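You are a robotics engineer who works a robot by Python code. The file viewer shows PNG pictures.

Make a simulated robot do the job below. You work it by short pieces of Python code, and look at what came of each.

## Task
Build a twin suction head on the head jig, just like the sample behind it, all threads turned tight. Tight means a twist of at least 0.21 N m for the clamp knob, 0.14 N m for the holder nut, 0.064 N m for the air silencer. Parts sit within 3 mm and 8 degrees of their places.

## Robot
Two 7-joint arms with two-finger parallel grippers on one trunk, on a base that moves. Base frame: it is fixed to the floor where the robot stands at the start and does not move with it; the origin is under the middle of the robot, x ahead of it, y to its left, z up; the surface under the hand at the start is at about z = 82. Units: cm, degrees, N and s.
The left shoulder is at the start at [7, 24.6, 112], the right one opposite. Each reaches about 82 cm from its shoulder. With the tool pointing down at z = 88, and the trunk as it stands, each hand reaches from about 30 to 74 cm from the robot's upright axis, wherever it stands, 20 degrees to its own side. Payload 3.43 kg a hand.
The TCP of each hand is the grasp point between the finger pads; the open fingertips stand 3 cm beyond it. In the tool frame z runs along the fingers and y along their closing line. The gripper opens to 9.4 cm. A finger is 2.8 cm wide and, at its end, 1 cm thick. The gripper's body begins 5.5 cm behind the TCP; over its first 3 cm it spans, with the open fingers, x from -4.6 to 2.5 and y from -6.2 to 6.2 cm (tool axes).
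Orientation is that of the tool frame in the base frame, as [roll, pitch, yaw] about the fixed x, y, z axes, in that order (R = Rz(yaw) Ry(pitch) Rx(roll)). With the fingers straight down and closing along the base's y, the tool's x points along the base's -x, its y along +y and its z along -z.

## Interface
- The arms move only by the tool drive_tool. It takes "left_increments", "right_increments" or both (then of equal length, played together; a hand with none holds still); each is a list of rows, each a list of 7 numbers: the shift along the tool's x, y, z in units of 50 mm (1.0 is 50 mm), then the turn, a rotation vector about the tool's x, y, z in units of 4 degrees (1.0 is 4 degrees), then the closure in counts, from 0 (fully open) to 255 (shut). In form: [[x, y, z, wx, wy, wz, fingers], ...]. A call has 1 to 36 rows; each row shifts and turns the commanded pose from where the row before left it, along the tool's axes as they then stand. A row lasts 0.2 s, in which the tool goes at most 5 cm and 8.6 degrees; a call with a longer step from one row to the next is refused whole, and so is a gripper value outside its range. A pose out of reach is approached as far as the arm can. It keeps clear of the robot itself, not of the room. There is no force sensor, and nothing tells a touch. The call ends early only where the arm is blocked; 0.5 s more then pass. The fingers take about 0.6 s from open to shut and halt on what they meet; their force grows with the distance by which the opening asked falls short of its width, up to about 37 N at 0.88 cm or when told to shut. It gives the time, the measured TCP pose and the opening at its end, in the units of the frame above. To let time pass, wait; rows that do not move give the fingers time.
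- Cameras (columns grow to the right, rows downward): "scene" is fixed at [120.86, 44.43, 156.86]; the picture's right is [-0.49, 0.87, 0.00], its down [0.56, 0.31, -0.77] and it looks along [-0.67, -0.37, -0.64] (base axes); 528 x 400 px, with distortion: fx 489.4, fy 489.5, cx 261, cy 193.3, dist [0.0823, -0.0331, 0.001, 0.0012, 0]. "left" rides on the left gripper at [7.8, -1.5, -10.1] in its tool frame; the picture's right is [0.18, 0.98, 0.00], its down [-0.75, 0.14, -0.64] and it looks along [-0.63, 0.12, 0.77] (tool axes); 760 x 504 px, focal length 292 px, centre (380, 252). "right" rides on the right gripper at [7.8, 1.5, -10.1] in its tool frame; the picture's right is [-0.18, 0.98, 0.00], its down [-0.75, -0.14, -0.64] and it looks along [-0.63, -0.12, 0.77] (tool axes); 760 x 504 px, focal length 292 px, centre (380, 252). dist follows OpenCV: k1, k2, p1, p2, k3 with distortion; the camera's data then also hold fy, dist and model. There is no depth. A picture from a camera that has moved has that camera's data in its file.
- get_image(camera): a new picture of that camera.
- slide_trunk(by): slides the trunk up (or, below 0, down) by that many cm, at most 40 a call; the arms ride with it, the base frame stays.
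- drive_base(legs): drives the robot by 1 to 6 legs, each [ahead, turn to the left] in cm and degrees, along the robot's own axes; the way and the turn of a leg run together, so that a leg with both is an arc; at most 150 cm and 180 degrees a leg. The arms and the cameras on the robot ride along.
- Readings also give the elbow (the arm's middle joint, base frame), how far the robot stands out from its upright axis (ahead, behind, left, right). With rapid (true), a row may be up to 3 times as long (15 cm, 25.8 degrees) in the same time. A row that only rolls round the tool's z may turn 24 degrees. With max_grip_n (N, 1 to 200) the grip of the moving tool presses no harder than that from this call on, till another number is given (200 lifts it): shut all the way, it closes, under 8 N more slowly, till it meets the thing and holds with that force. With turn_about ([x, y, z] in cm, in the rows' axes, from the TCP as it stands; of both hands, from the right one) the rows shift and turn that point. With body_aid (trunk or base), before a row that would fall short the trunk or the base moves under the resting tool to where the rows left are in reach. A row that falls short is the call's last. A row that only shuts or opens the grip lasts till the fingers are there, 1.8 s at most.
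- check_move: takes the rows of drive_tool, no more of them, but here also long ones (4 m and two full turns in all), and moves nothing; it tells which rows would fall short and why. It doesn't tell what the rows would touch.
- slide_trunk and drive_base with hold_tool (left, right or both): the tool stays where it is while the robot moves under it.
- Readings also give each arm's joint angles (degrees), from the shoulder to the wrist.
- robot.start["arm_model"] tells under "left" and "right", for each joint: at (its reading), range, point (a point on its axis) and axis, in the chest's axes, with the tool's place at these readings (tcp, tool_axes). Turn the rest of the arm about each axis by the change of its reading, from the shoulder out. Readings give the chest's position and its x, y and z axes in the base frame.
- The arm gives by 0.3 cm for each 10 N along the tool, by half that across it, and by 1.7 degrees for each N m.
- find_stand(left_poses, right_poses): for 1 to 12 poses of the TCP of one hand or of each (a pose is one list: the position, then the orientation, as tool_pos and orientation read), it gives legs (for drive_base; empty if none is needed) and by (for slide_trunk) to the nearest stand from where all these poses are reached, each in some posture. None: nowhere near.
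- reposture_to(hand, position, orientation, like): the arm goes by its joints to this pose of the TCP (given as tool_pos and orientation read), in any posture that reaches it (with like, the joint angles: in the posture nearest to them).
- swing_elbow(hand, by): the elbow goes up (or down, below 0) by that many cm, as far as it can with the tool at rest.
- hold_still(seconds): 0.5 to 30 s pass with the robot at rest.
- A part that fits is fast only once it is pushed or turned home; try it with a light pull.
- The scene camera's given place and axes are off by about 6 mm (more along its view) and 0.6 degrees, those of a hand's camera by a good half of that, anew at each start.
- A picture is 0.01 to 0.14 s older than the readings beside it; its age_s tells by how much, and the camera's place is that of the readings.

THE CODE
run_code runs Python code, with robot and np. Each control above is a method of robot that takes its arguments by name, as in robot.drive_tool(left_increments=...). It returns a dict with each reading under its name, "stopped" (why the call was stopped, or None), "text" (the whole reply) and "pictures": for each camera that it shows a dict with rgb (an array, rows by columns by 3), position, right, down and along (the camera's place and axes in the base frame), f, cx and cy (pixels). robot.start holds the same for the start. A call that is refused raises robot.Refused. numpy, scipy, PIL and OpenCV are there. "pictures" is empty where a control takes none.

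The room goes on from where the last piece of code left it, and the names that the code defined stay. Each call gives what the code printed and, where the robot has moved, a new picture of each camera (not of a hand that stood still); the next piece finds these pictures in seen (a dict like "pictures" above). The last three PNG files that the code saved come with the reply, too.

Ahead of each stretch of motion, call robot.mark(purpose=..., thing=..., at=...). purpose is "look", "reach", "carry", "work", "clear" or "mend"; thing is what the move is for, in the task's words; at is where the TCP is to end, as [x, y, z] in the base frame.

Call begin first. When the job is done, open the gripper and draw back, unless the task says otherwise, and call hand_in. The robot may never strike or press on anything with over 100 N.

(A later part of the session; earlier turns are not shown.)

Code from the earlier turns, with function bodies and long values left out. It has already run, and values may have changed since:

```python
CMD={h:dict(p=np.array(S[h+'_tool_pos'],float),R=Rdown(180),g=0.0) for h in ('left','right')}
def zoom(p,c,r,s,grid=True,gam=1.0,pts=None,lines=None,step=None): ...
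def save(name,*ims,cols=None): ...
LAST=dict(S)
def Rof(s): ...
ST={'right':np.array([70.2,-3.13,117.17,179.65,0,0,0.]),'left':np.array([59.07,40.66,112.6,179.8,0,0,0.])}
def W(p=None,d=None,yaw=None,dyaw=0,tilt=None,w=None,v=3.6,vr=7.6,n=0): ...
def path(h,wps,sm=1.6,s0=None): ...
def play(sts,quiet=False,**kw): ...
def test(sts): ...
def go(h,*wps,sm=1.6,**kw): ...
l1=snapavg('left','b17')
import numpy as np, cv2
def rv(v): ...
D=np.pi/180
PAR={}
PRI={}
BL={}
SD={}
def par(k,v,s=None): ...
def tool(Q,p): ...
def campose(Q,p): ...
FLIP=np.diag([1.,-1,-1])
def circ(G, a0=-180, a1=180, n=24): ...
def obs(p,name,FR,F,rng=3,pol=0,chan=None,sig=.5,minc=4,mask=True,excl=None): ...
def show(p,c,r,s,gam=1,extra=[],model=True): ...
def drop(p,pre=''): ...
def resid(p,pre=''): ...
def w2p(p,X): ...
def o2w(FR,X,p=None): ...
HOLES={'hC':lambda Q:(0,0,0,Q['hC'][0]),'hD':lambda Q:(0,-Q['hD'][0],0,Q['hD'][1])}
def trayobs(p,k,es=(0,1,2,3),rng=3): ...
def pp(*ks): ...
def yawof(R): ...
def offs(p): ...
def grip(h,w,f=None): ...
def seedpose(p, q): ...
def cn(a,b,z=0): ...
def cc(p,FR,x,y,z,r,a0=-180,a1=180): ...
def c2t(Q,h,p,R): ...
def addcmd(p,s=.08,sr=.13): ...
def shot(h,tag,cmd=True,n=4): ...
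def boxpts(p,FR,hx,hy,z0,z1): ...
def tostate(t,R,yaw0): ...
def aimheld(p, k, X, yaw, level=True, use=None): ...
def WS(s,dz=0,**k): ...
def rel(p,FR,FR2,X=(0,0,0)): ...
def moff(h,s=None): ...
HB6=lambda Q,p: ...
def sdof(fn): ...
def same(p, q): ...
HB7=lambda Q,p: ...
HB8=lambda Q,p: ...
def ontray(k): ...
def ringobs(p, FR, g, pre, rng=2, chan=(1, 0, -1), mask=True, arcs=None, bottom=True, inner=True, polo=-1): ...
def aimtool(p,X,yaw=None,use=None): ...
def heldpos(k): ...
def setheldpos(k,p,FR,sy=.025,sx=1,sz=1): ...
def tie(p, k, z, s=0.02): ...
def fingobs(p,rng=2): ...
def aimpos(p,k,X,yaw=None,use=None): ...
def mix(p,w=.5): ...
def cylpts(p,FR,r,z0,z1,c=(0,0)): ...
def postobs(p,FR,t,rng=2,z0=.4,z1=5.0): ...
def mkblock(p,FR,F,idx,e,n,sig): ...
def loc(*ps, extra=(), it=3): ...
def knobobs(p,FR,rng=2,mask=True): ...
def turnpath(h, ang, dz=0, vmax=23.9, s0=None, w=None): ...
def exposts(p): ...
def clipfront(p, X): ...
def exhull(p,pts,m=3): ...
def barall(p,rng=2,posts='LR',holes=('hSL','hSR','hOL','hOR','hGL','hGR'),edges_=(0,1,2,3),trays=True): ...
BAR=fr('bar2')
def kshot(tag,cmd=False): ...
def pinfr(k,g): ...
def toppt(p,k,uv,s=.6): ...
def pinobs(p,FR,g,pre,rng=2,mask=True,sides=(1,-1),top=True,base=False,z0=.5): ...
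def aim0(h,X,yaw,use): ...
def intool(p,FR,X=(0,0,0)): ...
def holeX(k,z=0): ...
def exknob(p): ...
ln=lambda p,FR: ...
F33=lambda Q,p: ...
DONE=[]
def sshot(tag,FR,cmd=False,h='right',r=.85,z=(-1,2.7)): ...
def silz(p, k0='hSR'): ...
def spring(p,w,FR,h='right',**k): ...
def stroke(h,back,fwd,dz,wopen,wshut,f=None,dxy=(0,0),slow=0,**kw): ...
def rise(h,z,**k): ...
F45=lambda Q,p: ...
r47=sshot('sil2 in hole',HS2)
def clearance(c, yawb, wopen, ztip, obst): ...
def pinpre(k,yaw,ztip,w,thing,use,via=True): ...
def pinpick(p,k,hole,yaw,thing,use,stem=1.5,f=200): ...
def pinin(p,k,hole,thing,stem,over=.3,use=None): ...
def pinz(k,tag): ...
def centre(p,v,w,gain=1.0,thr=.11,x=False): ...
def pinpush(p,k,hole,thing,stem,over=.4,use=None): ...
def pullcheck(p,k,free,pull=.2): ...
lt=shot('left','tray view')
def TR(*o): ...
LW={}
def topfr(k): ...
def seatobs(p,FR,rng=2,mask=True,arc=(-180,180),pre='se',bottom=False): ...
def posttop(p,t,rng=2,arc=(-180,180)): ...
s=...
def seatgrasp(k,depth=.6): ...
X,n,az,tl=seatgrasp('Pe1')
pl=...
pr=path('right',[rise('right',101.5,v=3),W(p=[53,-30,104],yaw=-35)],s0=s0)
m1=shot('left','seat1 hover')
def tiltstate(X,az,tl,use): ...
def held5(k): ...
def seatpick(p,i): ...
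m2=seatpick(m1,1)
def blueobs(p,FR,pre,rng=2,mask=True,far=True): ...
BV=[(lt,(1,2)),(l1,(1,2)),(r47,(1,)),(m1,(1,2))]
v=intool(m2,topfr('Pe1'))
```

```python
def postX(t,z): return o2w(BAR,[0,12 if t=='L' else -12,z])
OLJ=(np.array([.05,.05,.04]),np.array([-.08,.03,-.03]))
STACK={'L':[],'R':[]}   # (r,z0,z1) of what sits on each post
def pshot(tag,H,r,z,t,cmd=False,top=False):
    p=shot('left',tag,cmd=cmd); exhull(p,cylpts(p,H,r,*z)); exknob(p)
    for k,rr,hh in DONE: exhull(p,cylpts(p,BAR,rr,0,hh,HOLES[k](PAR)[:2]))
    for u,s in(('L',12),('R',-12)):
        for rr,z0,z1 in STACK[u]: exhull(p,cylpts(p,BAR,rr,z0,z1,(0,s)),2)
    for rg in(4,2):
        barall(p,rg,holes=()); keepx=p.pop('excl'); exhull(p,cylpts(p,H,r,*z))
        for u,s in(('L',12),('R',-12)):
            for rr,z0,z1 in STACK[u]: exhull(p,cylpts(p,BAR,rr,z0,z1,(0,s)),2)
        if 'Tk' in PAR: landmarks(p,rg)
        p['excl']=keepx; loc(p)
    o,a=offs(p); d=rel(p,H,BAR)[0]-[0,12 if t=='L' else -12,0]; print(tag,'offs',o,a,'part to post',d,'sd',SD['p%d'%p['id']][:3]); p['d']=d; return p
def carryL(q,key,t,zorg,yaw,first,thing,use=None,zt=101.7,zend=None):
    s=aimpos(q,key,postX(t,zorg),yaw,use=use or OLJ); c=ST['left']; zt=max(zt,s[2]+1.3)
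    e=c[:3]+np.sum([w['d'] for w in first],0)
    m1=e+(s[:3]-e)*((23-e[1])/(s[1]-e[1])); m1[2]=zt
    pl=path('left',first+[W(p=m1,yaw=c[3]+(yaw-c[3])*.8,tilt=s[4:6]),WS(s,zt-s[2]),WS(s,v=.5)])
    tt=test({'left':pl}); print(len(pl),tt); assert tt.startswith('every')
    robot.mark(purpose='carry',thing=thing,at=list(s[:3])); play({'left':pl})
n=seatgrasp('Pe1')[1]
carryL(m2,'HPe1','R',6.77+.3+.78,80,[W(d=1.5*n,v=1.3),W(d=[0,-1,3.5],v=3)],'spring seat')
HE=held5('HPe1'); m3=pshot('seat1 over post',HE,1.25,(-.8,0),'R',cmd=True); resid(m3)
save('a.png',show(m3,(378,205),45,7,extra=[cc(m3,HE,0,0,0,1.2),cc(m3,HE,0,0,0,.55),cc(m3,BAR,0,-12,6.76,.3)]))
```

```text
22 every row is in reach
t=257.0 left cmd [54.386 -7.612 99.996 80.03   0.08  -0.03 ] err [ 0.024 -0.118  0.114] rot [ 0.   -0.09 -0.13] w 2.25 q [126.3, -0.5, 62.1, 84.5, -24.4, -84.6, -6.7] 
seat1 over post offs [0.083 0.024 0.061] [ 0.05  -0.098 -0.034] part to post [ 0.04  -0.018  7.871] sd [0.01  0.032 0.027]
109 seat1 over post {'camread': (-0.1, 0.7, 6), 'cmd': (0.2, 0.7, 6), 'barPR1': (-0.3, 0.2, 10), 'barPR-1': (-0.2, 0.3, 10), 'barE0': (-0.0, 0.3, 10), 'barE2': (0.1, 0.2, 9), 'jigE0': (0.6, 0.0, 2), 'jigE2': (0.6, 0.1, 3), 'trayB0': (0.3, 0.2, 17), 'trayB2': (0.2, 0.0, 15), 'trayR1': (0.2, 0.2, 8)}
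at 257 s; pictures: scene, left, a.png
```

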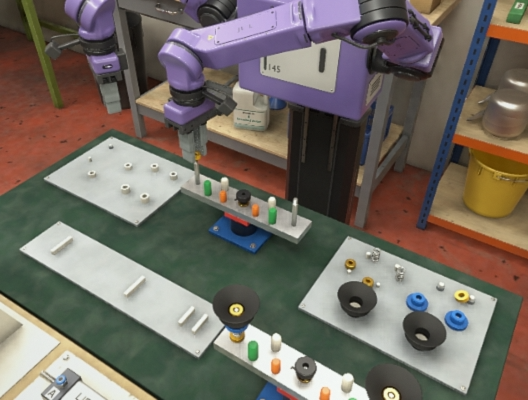

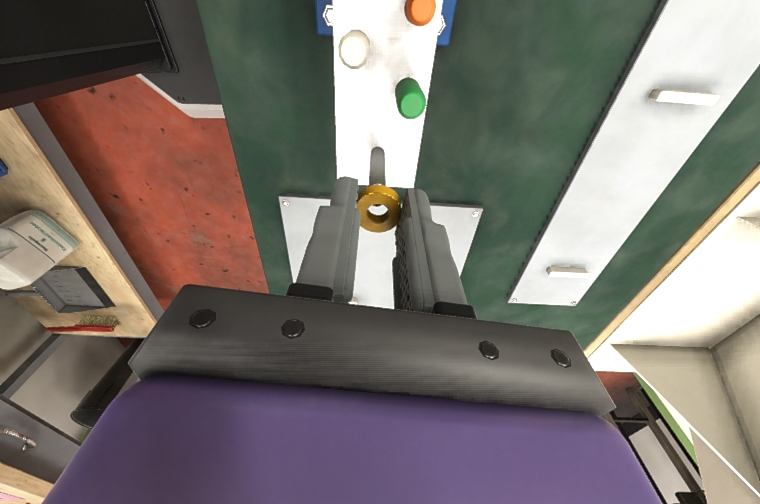

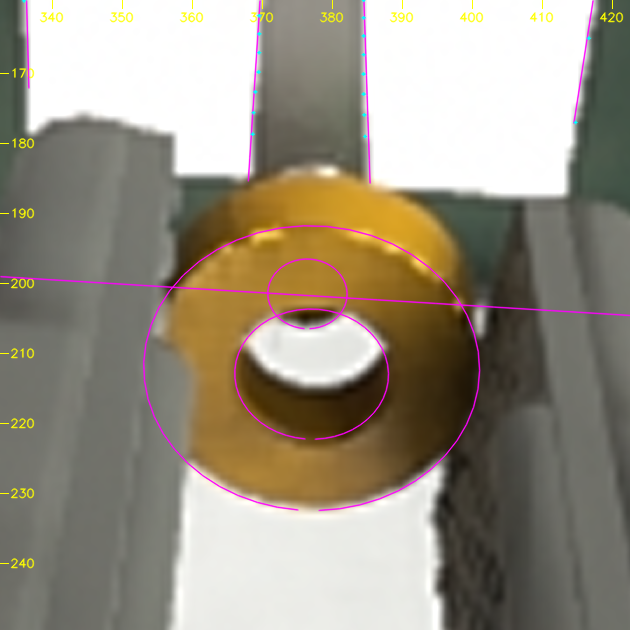

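```python
print(OLJ, DONE, STACK, LW)
print({k:np.round(v,2).tolist() for k,v in PAR.items() if not (k[0]=='p' and k[1:].isdigit())})
save('a.png',zoom(m3,(380,252),250,2))
```

```text
(array([0.05, 0.05, 0.04]), array([-0.08,  0.03, -0.03])) [('hSR', 0.85, 2.8), ('hSL', 0.85, 2.8), ('hOL', 0.72, 2.3), ('hOR', 0.72, 2.3), ('hGL', 0.82, 3.35), ('hGR', 0.82, 3.35)] {'L': [], 'R': []} {'seat1': array([50.817, 43.317, 83.77 ]), 'seat2': array([51.682, 48.998, 83.805]), 'pegs1': array([51.016, 45.281, 84.022]), 'pegs2': array([51.374, 50.852, 83.778]), 'spr1': array([50.109, 32.222, 85.427]), 'spr2': array([52.606, 37.905, 85.443]), 'pegp1': array([50.172, 30.761, 83.8  ]), 'pegp2': array([50.509, 36.761, 83.824]), 'nut1': array([54.341, 28.546, 83.88 ]), 'nut2': array([57.049, 33.075, 83.879]), 'pegn1': array([56.109, 28.936, 83.398]), 'pegn2': array([56.445, 34.928, 83.409]), 'blue1': array([56.865, 42.41 , 84.688]), 'blue2': array([57.238, 49.358, 84.757])}
{'mright': [0.4, -0.04, -0.07, 0.15, -0.09, -0.11], 'gright': [-0.06, -0.02, -0.01, -0.0, -0.05, 0.05], 'mleft': [-0.04, 0.16, 0.11, 0.18, -0.02, -0.03], 'gleft': [-0.02, -0.02, 0.01, -0.01, -0.04, -0.0], 'scene': [-0.02, 0.07, 0.12, 0.47, -0.01, -0.01], 'fing': [1.38, 3.0, 0.06], 'screw': [2.43, -6.39, 2.15, 3.92], 'jig': [55.14, 4.41, 86.83, -3.35], 'jigG': [4.97, 5.98, -4.05, 2.95], 'stud': [0.38, 4.69, 2.01, 0.28, 2.54], 'w_or1': [48.63, -19.28, 86.05], 'w_or2': [48.31, -25.22, 86.23], 'w_gr1': [58.69, -19.81, 87.38], 'w_gr2': [58.28, -25.76, 87.42], 'w_washer': [52.78, -35.85, 83.1], 'w_knob': [57.42, -41.7, 84.67], 'w_nut1': [50.84, 43.31, 83.7], 'w_nut2': [51.71, 49.0, 83.79], 'w_blue1': [56.9, 42.4, 84.62], 'w_blue2': [57.26, 49.36, 84.69], 'w_bush2': [57.08, 33.08, 83.81], 'w_j1': [51.61, 9.44, 83.03], 'w_j2':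 [59.24, 8.98, 83.0], 'w_j3': [58.64, -0.58, 82.99], 'w_j4': [51.04, -0.15, 83.07], 'tz': [82.63], 'trayR': [54.06, -30.61, -3.4, 10.97, 14.98], 'trayL': [58.2, 39.33, -3.37, 10.97, 14.98], 'trayB': [79.4, -8.86, -3.37, 4.97, 22.8], 'bar0': [79.03, -15.03, 85.5, -3.38, -0.06, -0.02], 'barG': [2.9, 14.5, 1.6, 12.0, 6.75, 0.5], 'hC': [0.44], 'hD': [2.0, 0.33], 'hS': [-1.6, 5.9, 0.42], 'hO': [1.6, 4.0, 0.42], 'hG': [1.6, 8.0, 0.52], 'red0': [80.25, 6.34, 84.92, -5.29, 21.59, -1.39], 'redG': [2.89, 2.9, 1.14, 0.45, 0.35], 'barH': [0.03, -0.01, 1.58, -90.14, -0.06, -0.14], 'smp': [83.77, 31.81, 89.67, -3.41], 'sz': [6.84, 3.32, 2.33, 2.64, 2.4], 'redH': [-0.04, 0.0, 1.98, -89.85, -0.12, 0.0], 'cright': [0.08, -0.03, 0.11, 0.12, -0.08, 0.07], 'cleft': [0.08, 0.05, 0.03, -0.08, 0.03, -0.09], 'redH2': [-0.02, -0.01, 1.95, -89.74, -0.37, 0.24], 'red1': [55.19, 4.4, 88.08, -3.69], 'bar1': [55.15, 4.37, 89.72, -3.38, -0.04, 0.03], 'Pw': [52.82, -35.9], 'Gw': [1.21, 0.49, 0.37], 'Pk': [57.41, -41.65], 'Gk': [1.5, 0.47, 2.24, 1.0, 0.9], 'Hw': [-0.0, -0.03, 3.16], 'fwright': [0.01], 'fwleft': [-0.01], 'Hw2': [-0.06, -0.03, 3.17], 'bright': [0.45, 0.18], 'bleft': [0.17, 0.21], 'bscene': [0.15, 0.03], 'Hk': [-0.05, -0.02, 4.0], 'Hk2': [-0.03, -0.02, 3.98], 'Hk3': [-0.03, -0.02, 3.98], 'bar2': [55.11, 4.38, 89.73, -3.36, -0.01, 0.06], 'Hk_45': [0.02, -0.01, 4.02], 'Hk_46': [0.0, -0.01, 4.0], 'Hk_47': [0.02, -0.01, 4.01], 'Hk_49': [-0.01, -0.01, 3.99], 'Hk_51': [0.01, 0.01, 4.02], 'Hk_52': [-0.04, -0.02, 3.98], 'Hk_53': [-0.0, 0.01, 4.02], 'Ps1': [50.99, -31.42, -0.26, 0.12], 'Ps2': [57.69, -36.83, -0.12, -0.09], 'Gs': [0.79, 1.1, 2.69, 0.58, 0.2], 'Gg': [0.77, 1.64, 3.2, 0.55, 0.2], 'Go': [0.67, 1.57, 2.13, 0.46, 0.2], 'Pg1': [58.7, -19.86, 0.02, 0.37], 'Pg2': [58.34, -25.87, -0.07, 0.33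], 'Po1': [48.73, -19.27, 0.05, 0.4], 'Po2': [48.36, -25.24, 0.92, 0.32], 'Hs1': [-0.03, -0.02, 4.09], 'zs': [-0.04], 'Hs2': [-0.05, -0.02, 3.91], 'HPo1': [0.07, -0.02, 3.69], 'HPo2': [0.07, -0.02, 3.71], 'HPg2': [-0.07, -0.02, 4.25], 'HPg1': [0.01, -0.02, 4.22], 'Ge': [1.2, 0.55, 0.74], 'Pe1': [50.81, 43.28, 83.85, 19.92, -2.54], 'Pe2': [51.68, 48.99, 83.88, 20.71, 2.19], 'post': [6.76, 0.29, 5.55, 0.4], 'HPe1': [-0.04, -0.02, 2.45, -0.07, 0.61], 'Gb': [1.83, 0.75, 1.08, 2.09, 0.53], 'Pb1': [56.86, 42.43], 'Pb2': [57.28, 49.41]}
at 257 s; pictures: a.png
```

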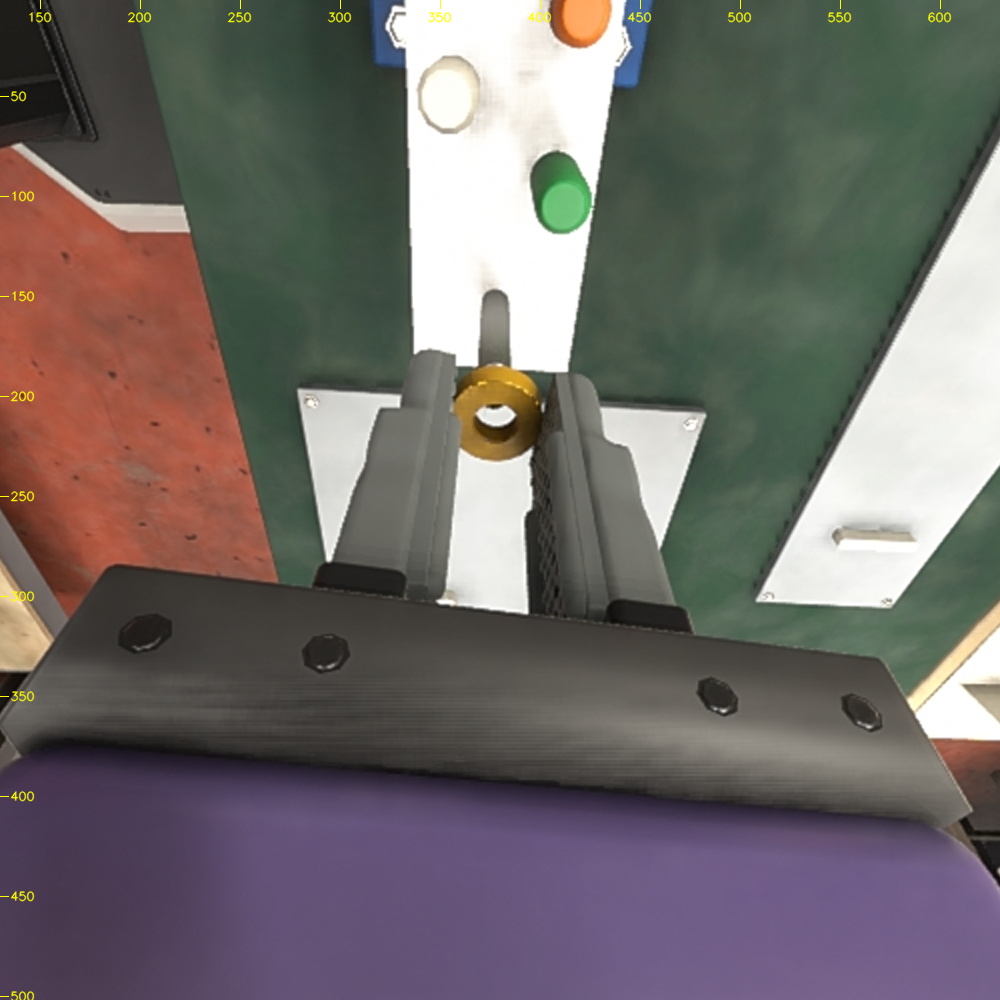

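```python
save('a.png',show(m3,(378,180),60,8))
```

```text
at 257 s; pictures: a.png
```

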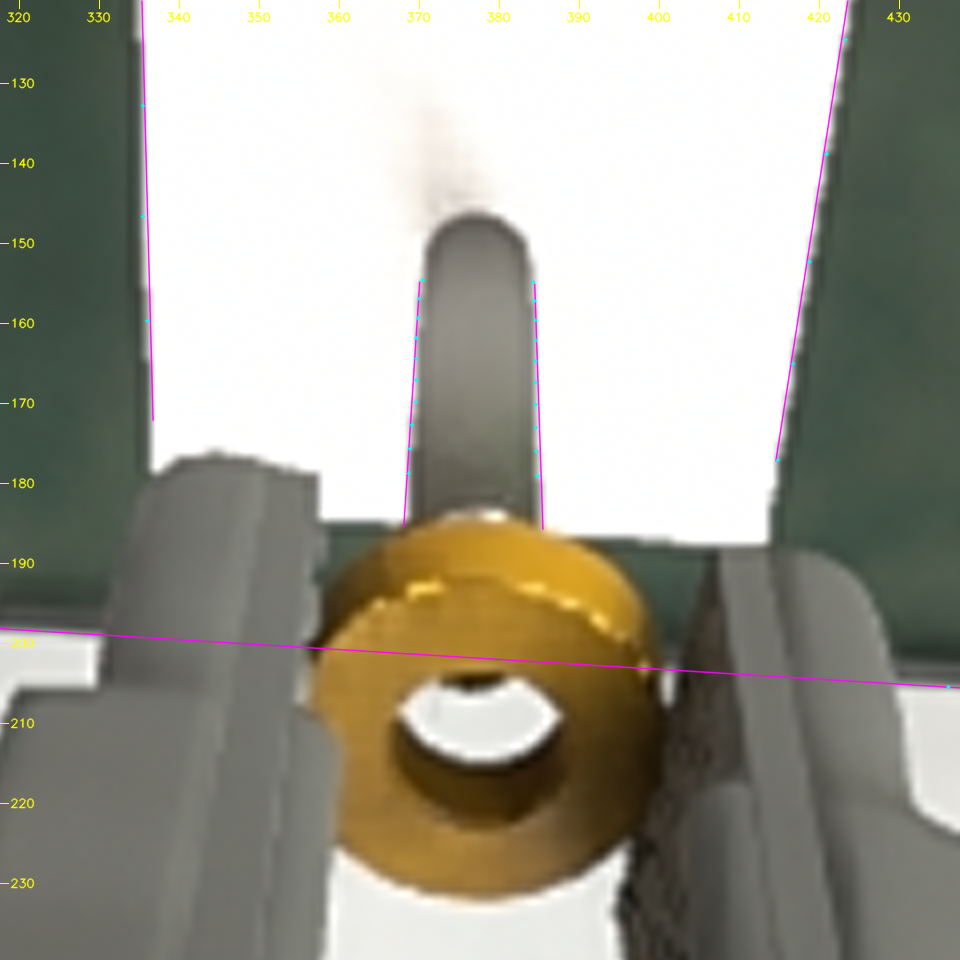

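```python
par('Tk',[0.62,3.3,.52,2.25,.7,2.75],[.2,.15,.2,.15,.2,.15])
def landmarks(p,rg):
    for t,s in(('L',12),('R',-12)):
        # near arc of the post's foot
        if not STACK[t]:
            c=campose(PAR,p)[0]; o,R=BAR(PAR,p); d=R.T@(c-o)-[0,s,0]; a=np.degrees(np.arctan2(d[1],d[0]))
            e=p.pop('excl',None); obs(p,'pfoot'+t,BAR,circ(lambda Q,s=s:(0,s,0,Q['barG'][5]),a-60,a+60,8),rg,pol=1,sig=.7)
            if e is not None: p['excl']=e
HE=held5('HPe1')
m3=pshot('seat1 hover again',HE,1.25,(-.8,0),'R',cmd=True)
for k in sorted(k[1] for k in BL if k[0]==m3['id']): print(k,end=' ')
resid(m3)
save('a.png',show(m3,(380,130),130,4))
```

```text
seat1 hover again offs [0.083 0.006 0.055] [ 0.044 -0.102 -0.023] part to post [ 0.041 -0.036  7.865] sd [0.01  0.023 0.026]
barE0 barE2 barPR-1 barPR1 camread cmd jigE0 jigE2 jigE3 pfootR trayB0 trayB2 trayR1 110 seat1 hover again {'camread': (-0.2, 0.7, 6), 'cmd': (0.2, 0.7, 6), 'barPR1': (-0.3, 0.2, 10), 'barPR-1': (-0.2, 0.3, 10), 'barE0': (0.0, 0.3, 10), 'barE2': (0.1, 0.1, 9), 'jigE0': (0.7, 0.0, 2), 'jigE2': (0.5, 0.1, 3), 'jigE3': (0.5, 0.3, 2), 'trayB0': (0.2, 0.2, 17), 'trayB2': (0.1, 0.0, 15), 'trayR1': (0.4, 0.2, 8), 'pfootR': (-0.1, 0.6, 6)}
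at 257 s; pictures: a.png
```

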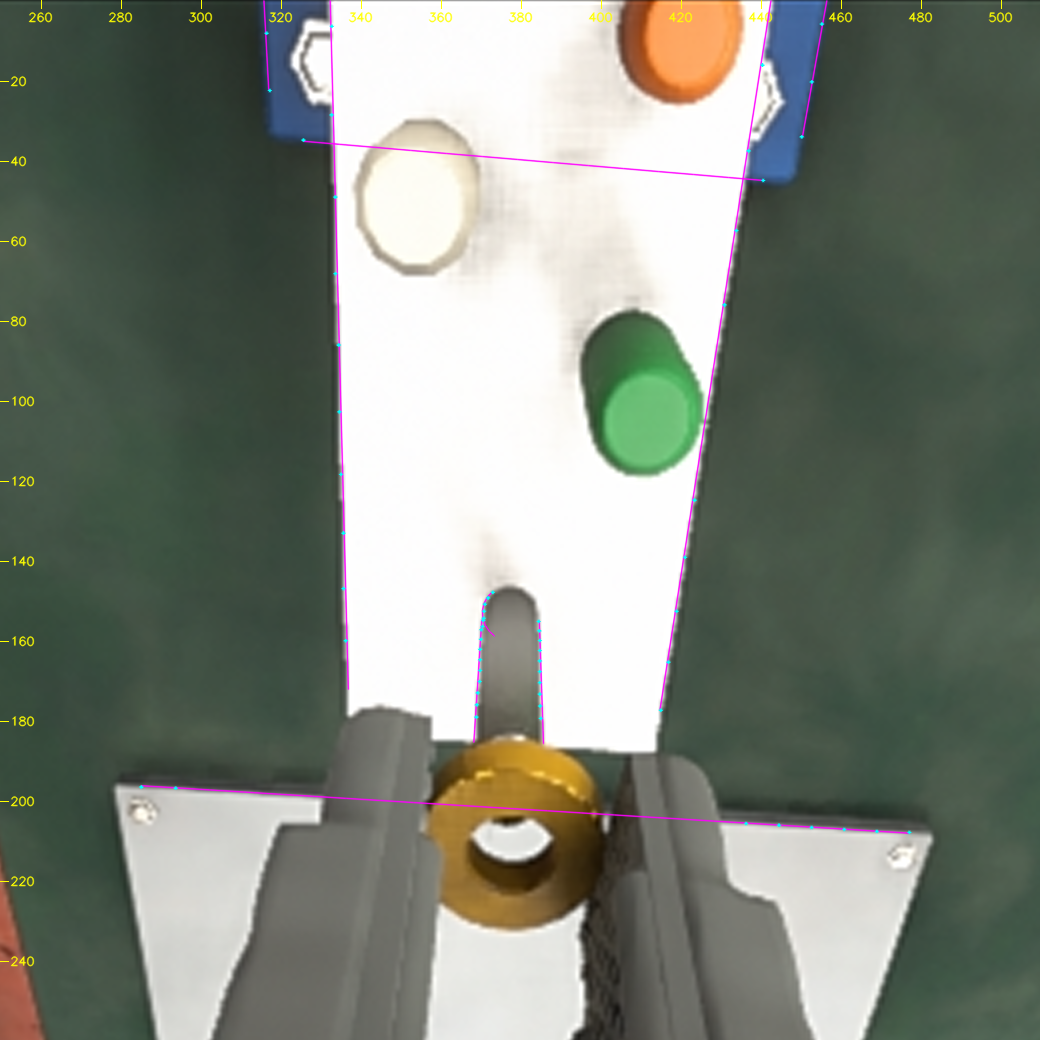

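```python
for k in('hGR','hGL','hOR','hOL'): par('T'+k,np.r_[HOLES[k](PAR)[:2],3.3 if k[1]=='G' else 2.25],[.05,.05,.1])
par('Tk',[.58,.48],[.1,.1])
def landmarks(p,rg):
    e=p.pop('excl',None)
    for t,s in(('L',12),('R',-12)):
        if not STACK[t]: obs(p,'pfoot'+t,BAR,circ(lambda Q,s=s:(0,s,0,Q['barG'][5]),-60,60,8),rg,pol=1,sig=.7)
    for k in('hGR','hGL','hOR','hOL'):
        obs(p,'top'+k,BAR,circ(lambda Q,k=k:(*Q['T'+k],Q['Tk'][0 if k[1]=='G' else 1]),-70,70,10),min(rg,2),pol=-1,sig=.6)
        obs(p,'topf'+k,BAR,circ(lambda Q,k=k:(Q['T'+k][0],Q['T'+k][1],Q['T'+k][2]-.2,Q['Gg' if k[1]=='G' else 'Go'][0]),110,250,10),min(rg,2),pol=1,chan=(1,0,1) if k[1]=='G' else (0,0,1),sig=.6)
    if e is not None: p['excl']=e
for rg in(3,2):
    landmarks(m3,rg); loc(m3)
print(offs(m3),rel(m3,HE,BAR)[0]); resid(m3)
save('a.png',show(m3,(390,90),80,6))
```

```text
(array([0.085, 0.021, 0.062]), array([ 0.03 , -0.09 , -0.009])) [  0.041 -12.022   7.872]
110 seat1 hover again {'camread': (-0.1, 0.7, 6), 'cmd': (0.2, 0.6, 6), 'barPR1': (-0.3, 0.2, 10), 'barPR-1': (-0.2, 0.3, 10), 'barE0': (-0.0, 0.3, 10), 'barE2': (0.1, 0.1, 9), 'jigE0': (0.5, 0.0, 2), 'jigE2': (0.6, 0.1, 3), 'jigE3': (0.8, 0.3, 2), 'trayB0': (0.3, 0.2, 17), 'trayB2': (0.1, 0.1, 15), 'trayR1': (0.3, 0.2, 8), 'pfootR': (-0.0, 0.1, 8), 'tophGR': (0.1, 0.4, 10), 'topfhGR': (0.3, 0.3, 10), 'tophOR': (0.0, 0.2, 7), 'topfhOR': (-0.7, 0.4, 6)}
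at 257 s; pictures: a.png
```

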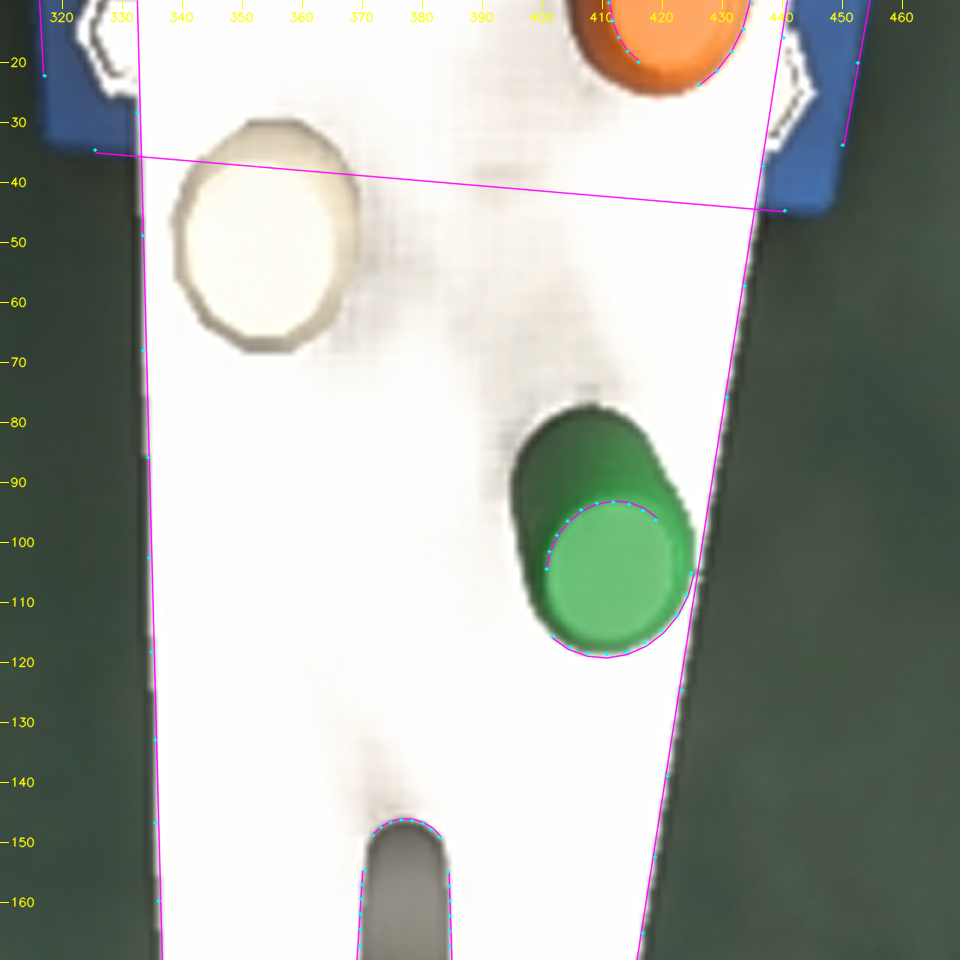

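```python
s=aimpos(m3,'HPe1',postX('R',6.45),80.0); print(s-ST['left'])
robot.mark(purpose='carry',thing='spring seat',at=list(s[:3]))
go('left',WS(s,.95,v=.5),WS(s,v=.35),sm=1.2)
m4=pshot('seat1 on thread',HE,1.25,(-.8,0),'R')
seatobs(m4,HE,2,mask=False,arc=(135,225),bottom=True); posttop(m4,'R'); resid(m4)
save('a.png',show(m4,(378,200),45,10))
```

```text
Traceback (most recent call last):
  File "code106", line 1, in <module>
    s=aimpos(m3,'HPe1',postX('R',6.45),80.0); print(s-ST['left'])
                                                    ~^~~~~~~~~~~
ValueError: operands could not be broadcast together with shapes (6,) (7,)
at 257 s; pictures: none, as the robot has not moved
```

```python
print(s-ST['left'][:6])
robot.mark(purpose='carry',thing='spring seat',at=list(s[:3]))
go('left',WS(s,1.15,v=.5),WS(s,v=.35),sm=1.2)
m4=pshot('seat1 on thread',HE,1.25,(-.8,0),'R')
v0=PAR['HPe1'].copy()
seatobs(m4,HE,2,mask=False,arc=(135,225),bottom=True); posttop(m4,'R'); resid(m4)
save('a.png',show(m4,(378,200),45,10))
```

```text
[-0.036  0.028 -1.422 -0.021 -0.11   0.12 ]
t=258.6 left cmd [54.35  -7.584 98.574 80.009 -0.03   0.09 ] err [ 0.18   0.124 -0.054] rot [ 0.11 -0.21 -0.11] w 2.25 q [125.3, -0.8, 61.2, 85.1, -25.9, -82.4, -7.1] 
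seat1 on thread offs [0.126 0.01  0.033] [ 0.135 -0.225 -0.002] part to post [ 0.048 -0.004  6.42 ] sd [0.009 0.011 0.023]
111 seat1 on thread {'camread': (0.1, 0.3, 6), 'barPR1': (-0.3, 0.2, 6), 'barPR-1': (-0.2, 0.3, 6), 'barE0': (-0.1, 0.2, 9), 'barE2': (-0.0, 0.7, 8), 'jigE0': (0.2, 0.4, 2), 'jigE2': (0.4, 0.3, 3), 'trayB0': (0.2, 0.2, 17), 'trayB2': (0.1, 0.1, 14), 'trayR1': (0.2, 0.2, 5), 'pfootR': (-0.1, 0.2, 8), 'tophGR': (-0.1, 0.5, 10), 'topfhGR': (0.5, 0.7, 10), 'tophOR': (-0.1, 0.2, 7), 'topfhOR': (-0.8, 0.3, 6), 'seO': (-3.1, 3.1, 27), 'seI': (-1.7, 0.8, 18), 'seB': (0.0, 0.4, 10), 'ptopR': (-0.1, 0.9, 16)}
at 259 s; pictures: scene, left, a.png
```

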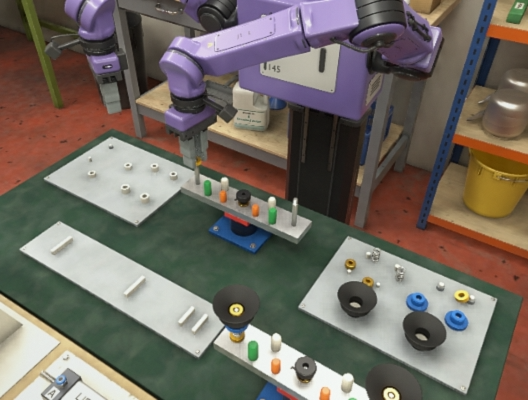

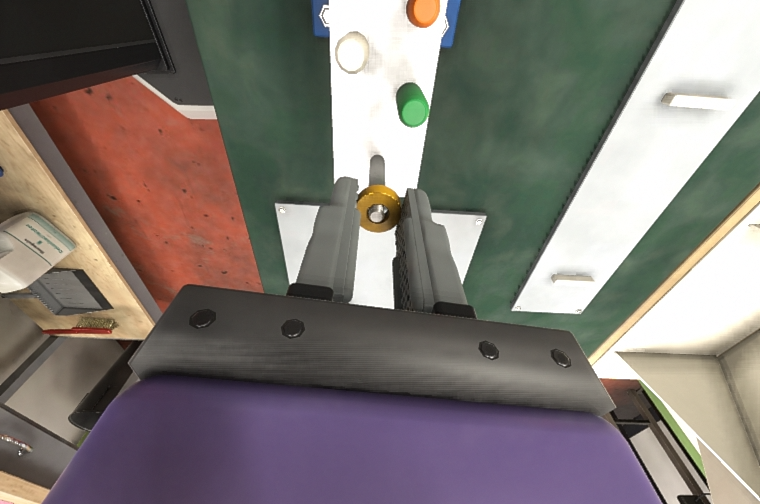

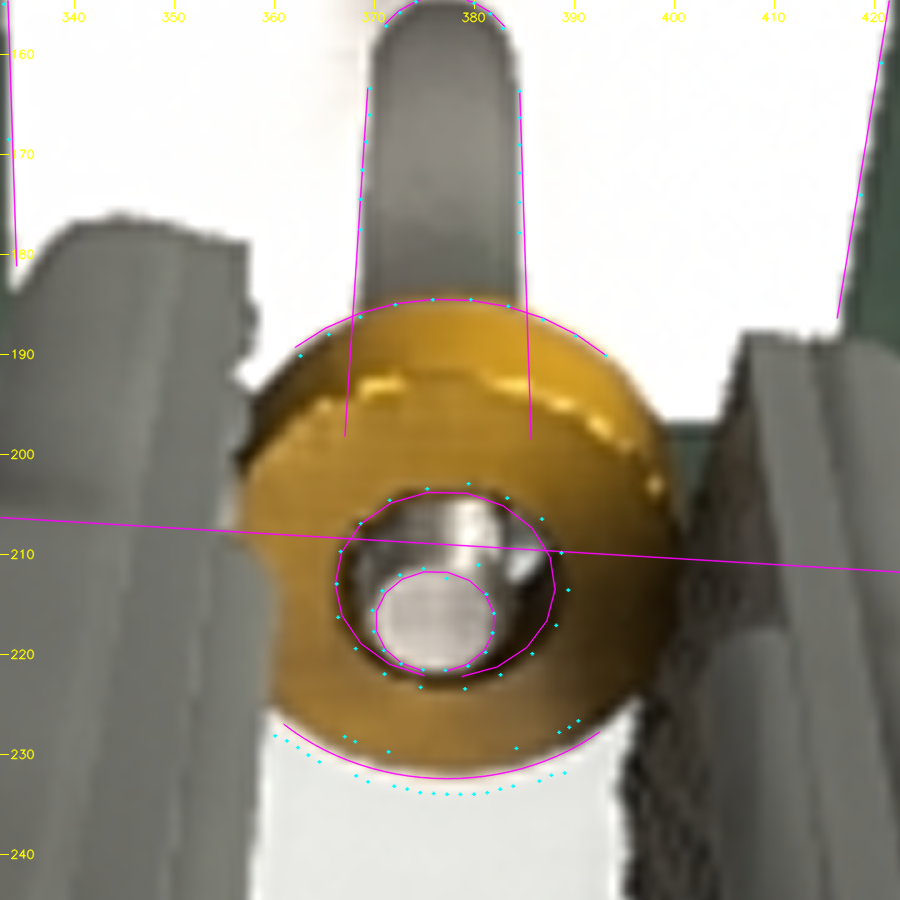

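```python
for k in('seO','seI','seB','ptopR'): BL.pop((m4['id'],k),None)
s=aimpos(m4,'HPe1',postX('R',5.95),80.0); print(s-ST['left'][:6])
go('left',WS(s,.45,n=1),WS(s,v=.3),sm=1.0)
m5=pshot('seat1 past shoulder',HE,1.25,(-.8,0),'R')
save('a.png',zoom(m5,(378,200),45,10))
```

```text
[-0.042  0.011 -0.47  -0.008 -0.106  0.135]
t=259.8 left cmd [54.308 -7.572 98.104 80.002 -0.135  0.225] err [-0.088  0.002  0.046] rot [-0.01  0.1  -0.1 ] w 2.25 q [124.8, -0.7, 61.0, 85.3, -26.0, -81.9, -7.4] 
seat1 past shoulder offs [0.095 0.018 0.1  ] [0.023 0.08  0.008] part to post [-0.045  0.001  6.018] sd [0.009 0.01  0.022]
at 260 s; pictures: scene, left, a.png
```

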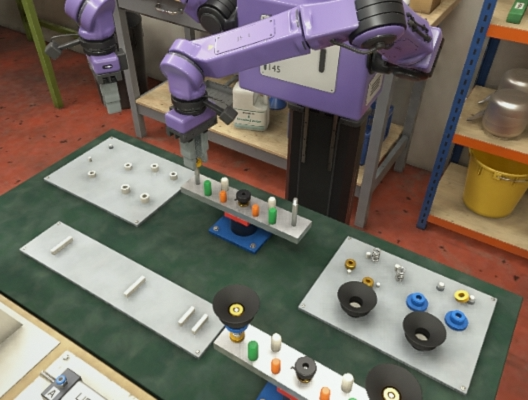

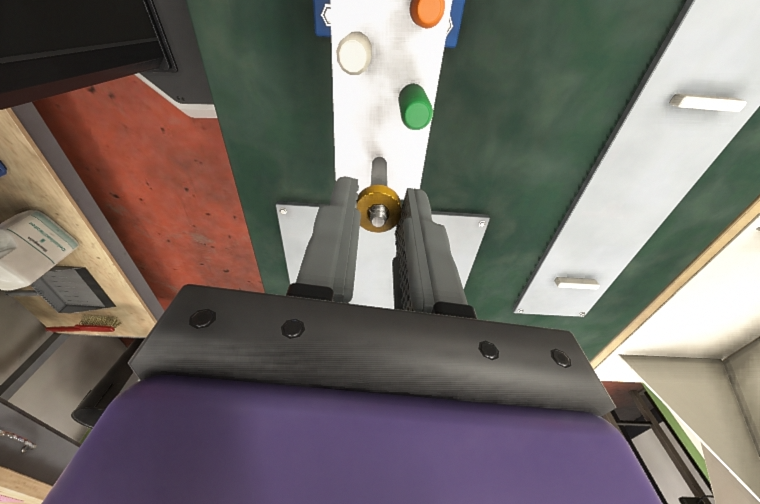

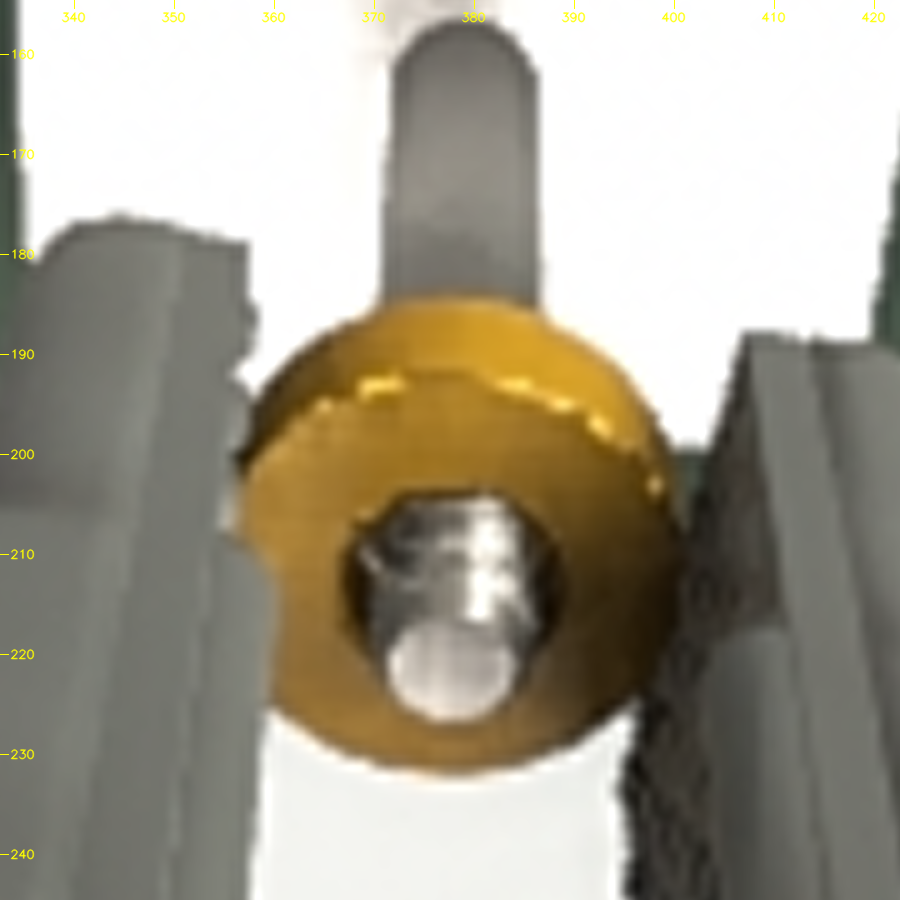

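```python
def zerr(h='left'): return LAST[h+'_tool_pos'][2]-CMD[h]['p'][2]
go('left',W(d=[.035,0,-.6],v=.5),sm=1.0)
assert zerr()<.3
go('left',W(d=[0,0,-4.2],v=1.3),W(d=[0,0,-.33],v=.35),sm=1.0)
m6=pshot('seat1 down',HE,1.25,(-.8,0),'R')
save('a.png',zoom(m6,(378,220),70,7))
```

```text
t=260.7 left cmd [54.343 -7.572 97.504 80.002 -0.135  0.225] err [ 0.147  0.022 -0.024] rot [-0.01  0.1  -0.1 ] w 2.25 q [124.3, -1.0, 60.6, 85.3, -26.7, -81.2, -7.6] 
t=262.2 left cmd [54.343 -7.572 92.974 80.002 -0.135  0.225] err [ 0.087 -0.108 -0.074] rot [-0.01  0.1  -0.1 ] w 2.25 q [119.9, -2.2, 58.2, 86.0, -32.5, -75.6, -7.7] 
seat1 down offs [ 0.057 -0.056  0.03 ] [ 0.117  0.025 -0.004] part to post [-0.036 -0.068  0.817] sd [0.005 0.008 0.018]
at 262 s; pictures: scene, left, a.png
```

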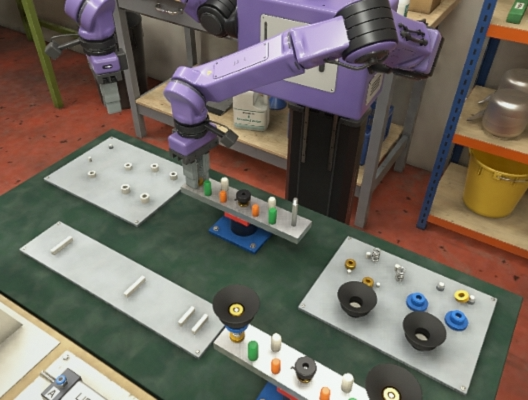

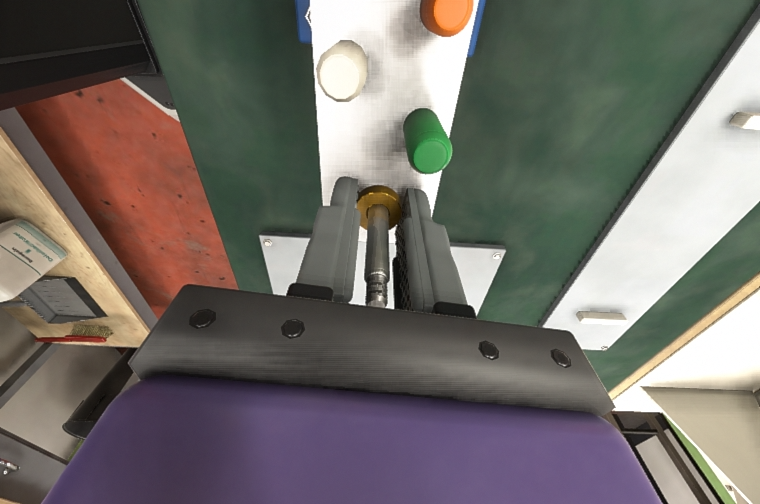

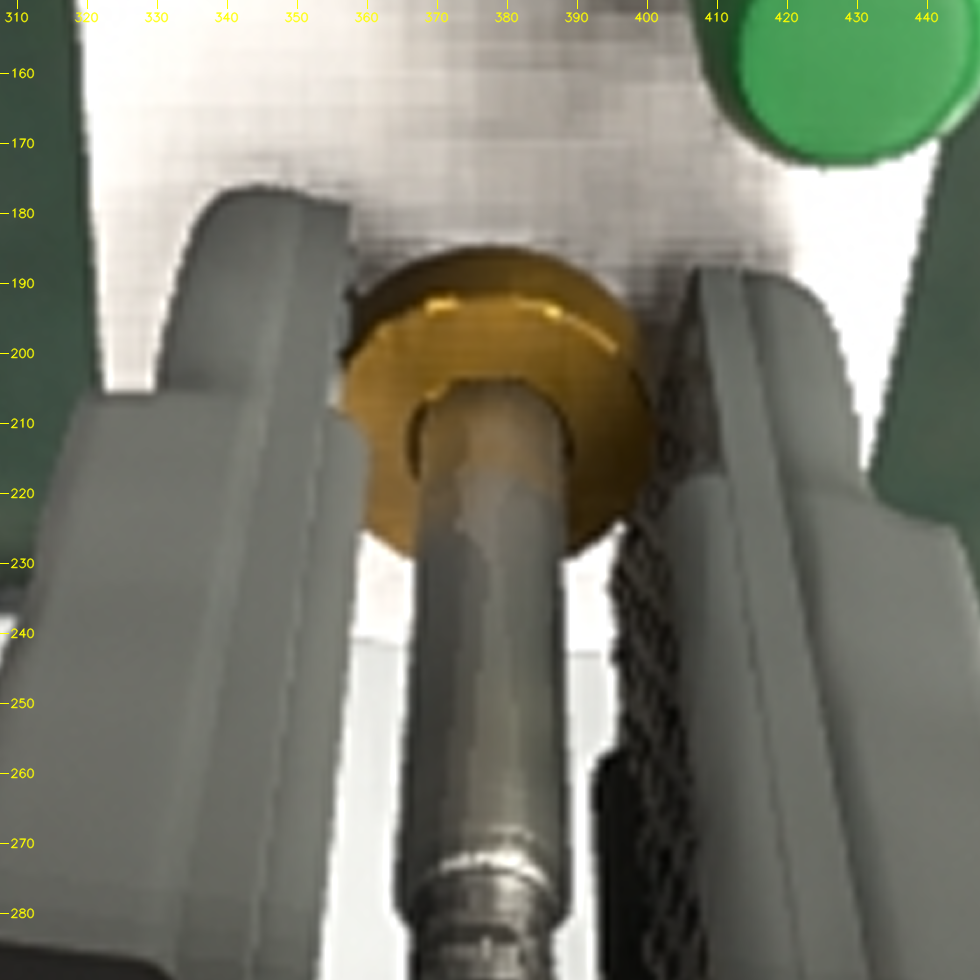

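```python
ims=[]
for p in(lt,m1,m2):
    print(p['tag'] if 'tag' in p else '',tool(PAR,p)[0])
    for k in('spr1','spr2'):
        uv=w2p(p,LW[k]-[0,0,1.4])[0]; ims.append(zoom(p,uv,35,7))
save('a.png',*ims,cols=2)
save('b.png',zoom(m1,(380,252),(380,252),1.8))
save('c.png',zoom(lt,(380,252),(380,252),1.8))
```

```text
tray view [ 53.081  32.13  101.973]
Traceback (most recent call last):
  File "code110", line 5, in <module>
    uv=w2p(p,LW[k]-[0,0,1.4])[0]; ims.append(zoom(p,uv,35,7))
                                             ~~~~^^^^^^^^^^^
  File "code7", line 4, in zoom
    x0,y0=int(round(c[0]-rx)),int(round(c[1]-ry)); w,h=2*rx,2*ry
                    ~^^^
IndexError: invalid index to scalar variable.
at 262 s; pictures: none, as the robot has not moved
```

```python
ims=[]
for p in(lt,m1,m2):
    print(p['tag'] if 'tag' in p else '',tool(PAR,p)[0])
    for k in('spr1','spr2'):
        uv=w2p(p,LW[k]-[0,0,1.4]); ims.append(zoom(p,uv,35,7))
save('a.png',*ims,cols=2)
save('b.png',zoom(m1,(380,252),(380,252),1.8))
save('c.png',zoom(lt,(380,252),(380,252),1.8))
```

```text
tray view [ 53.081  32.13  101.973]
seat1 hover [50.559 41.71  88.284]
seat1 gripped [50.738 42.495 86.163]
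at 262 s; pictures: a.png, b.png, c.png
```

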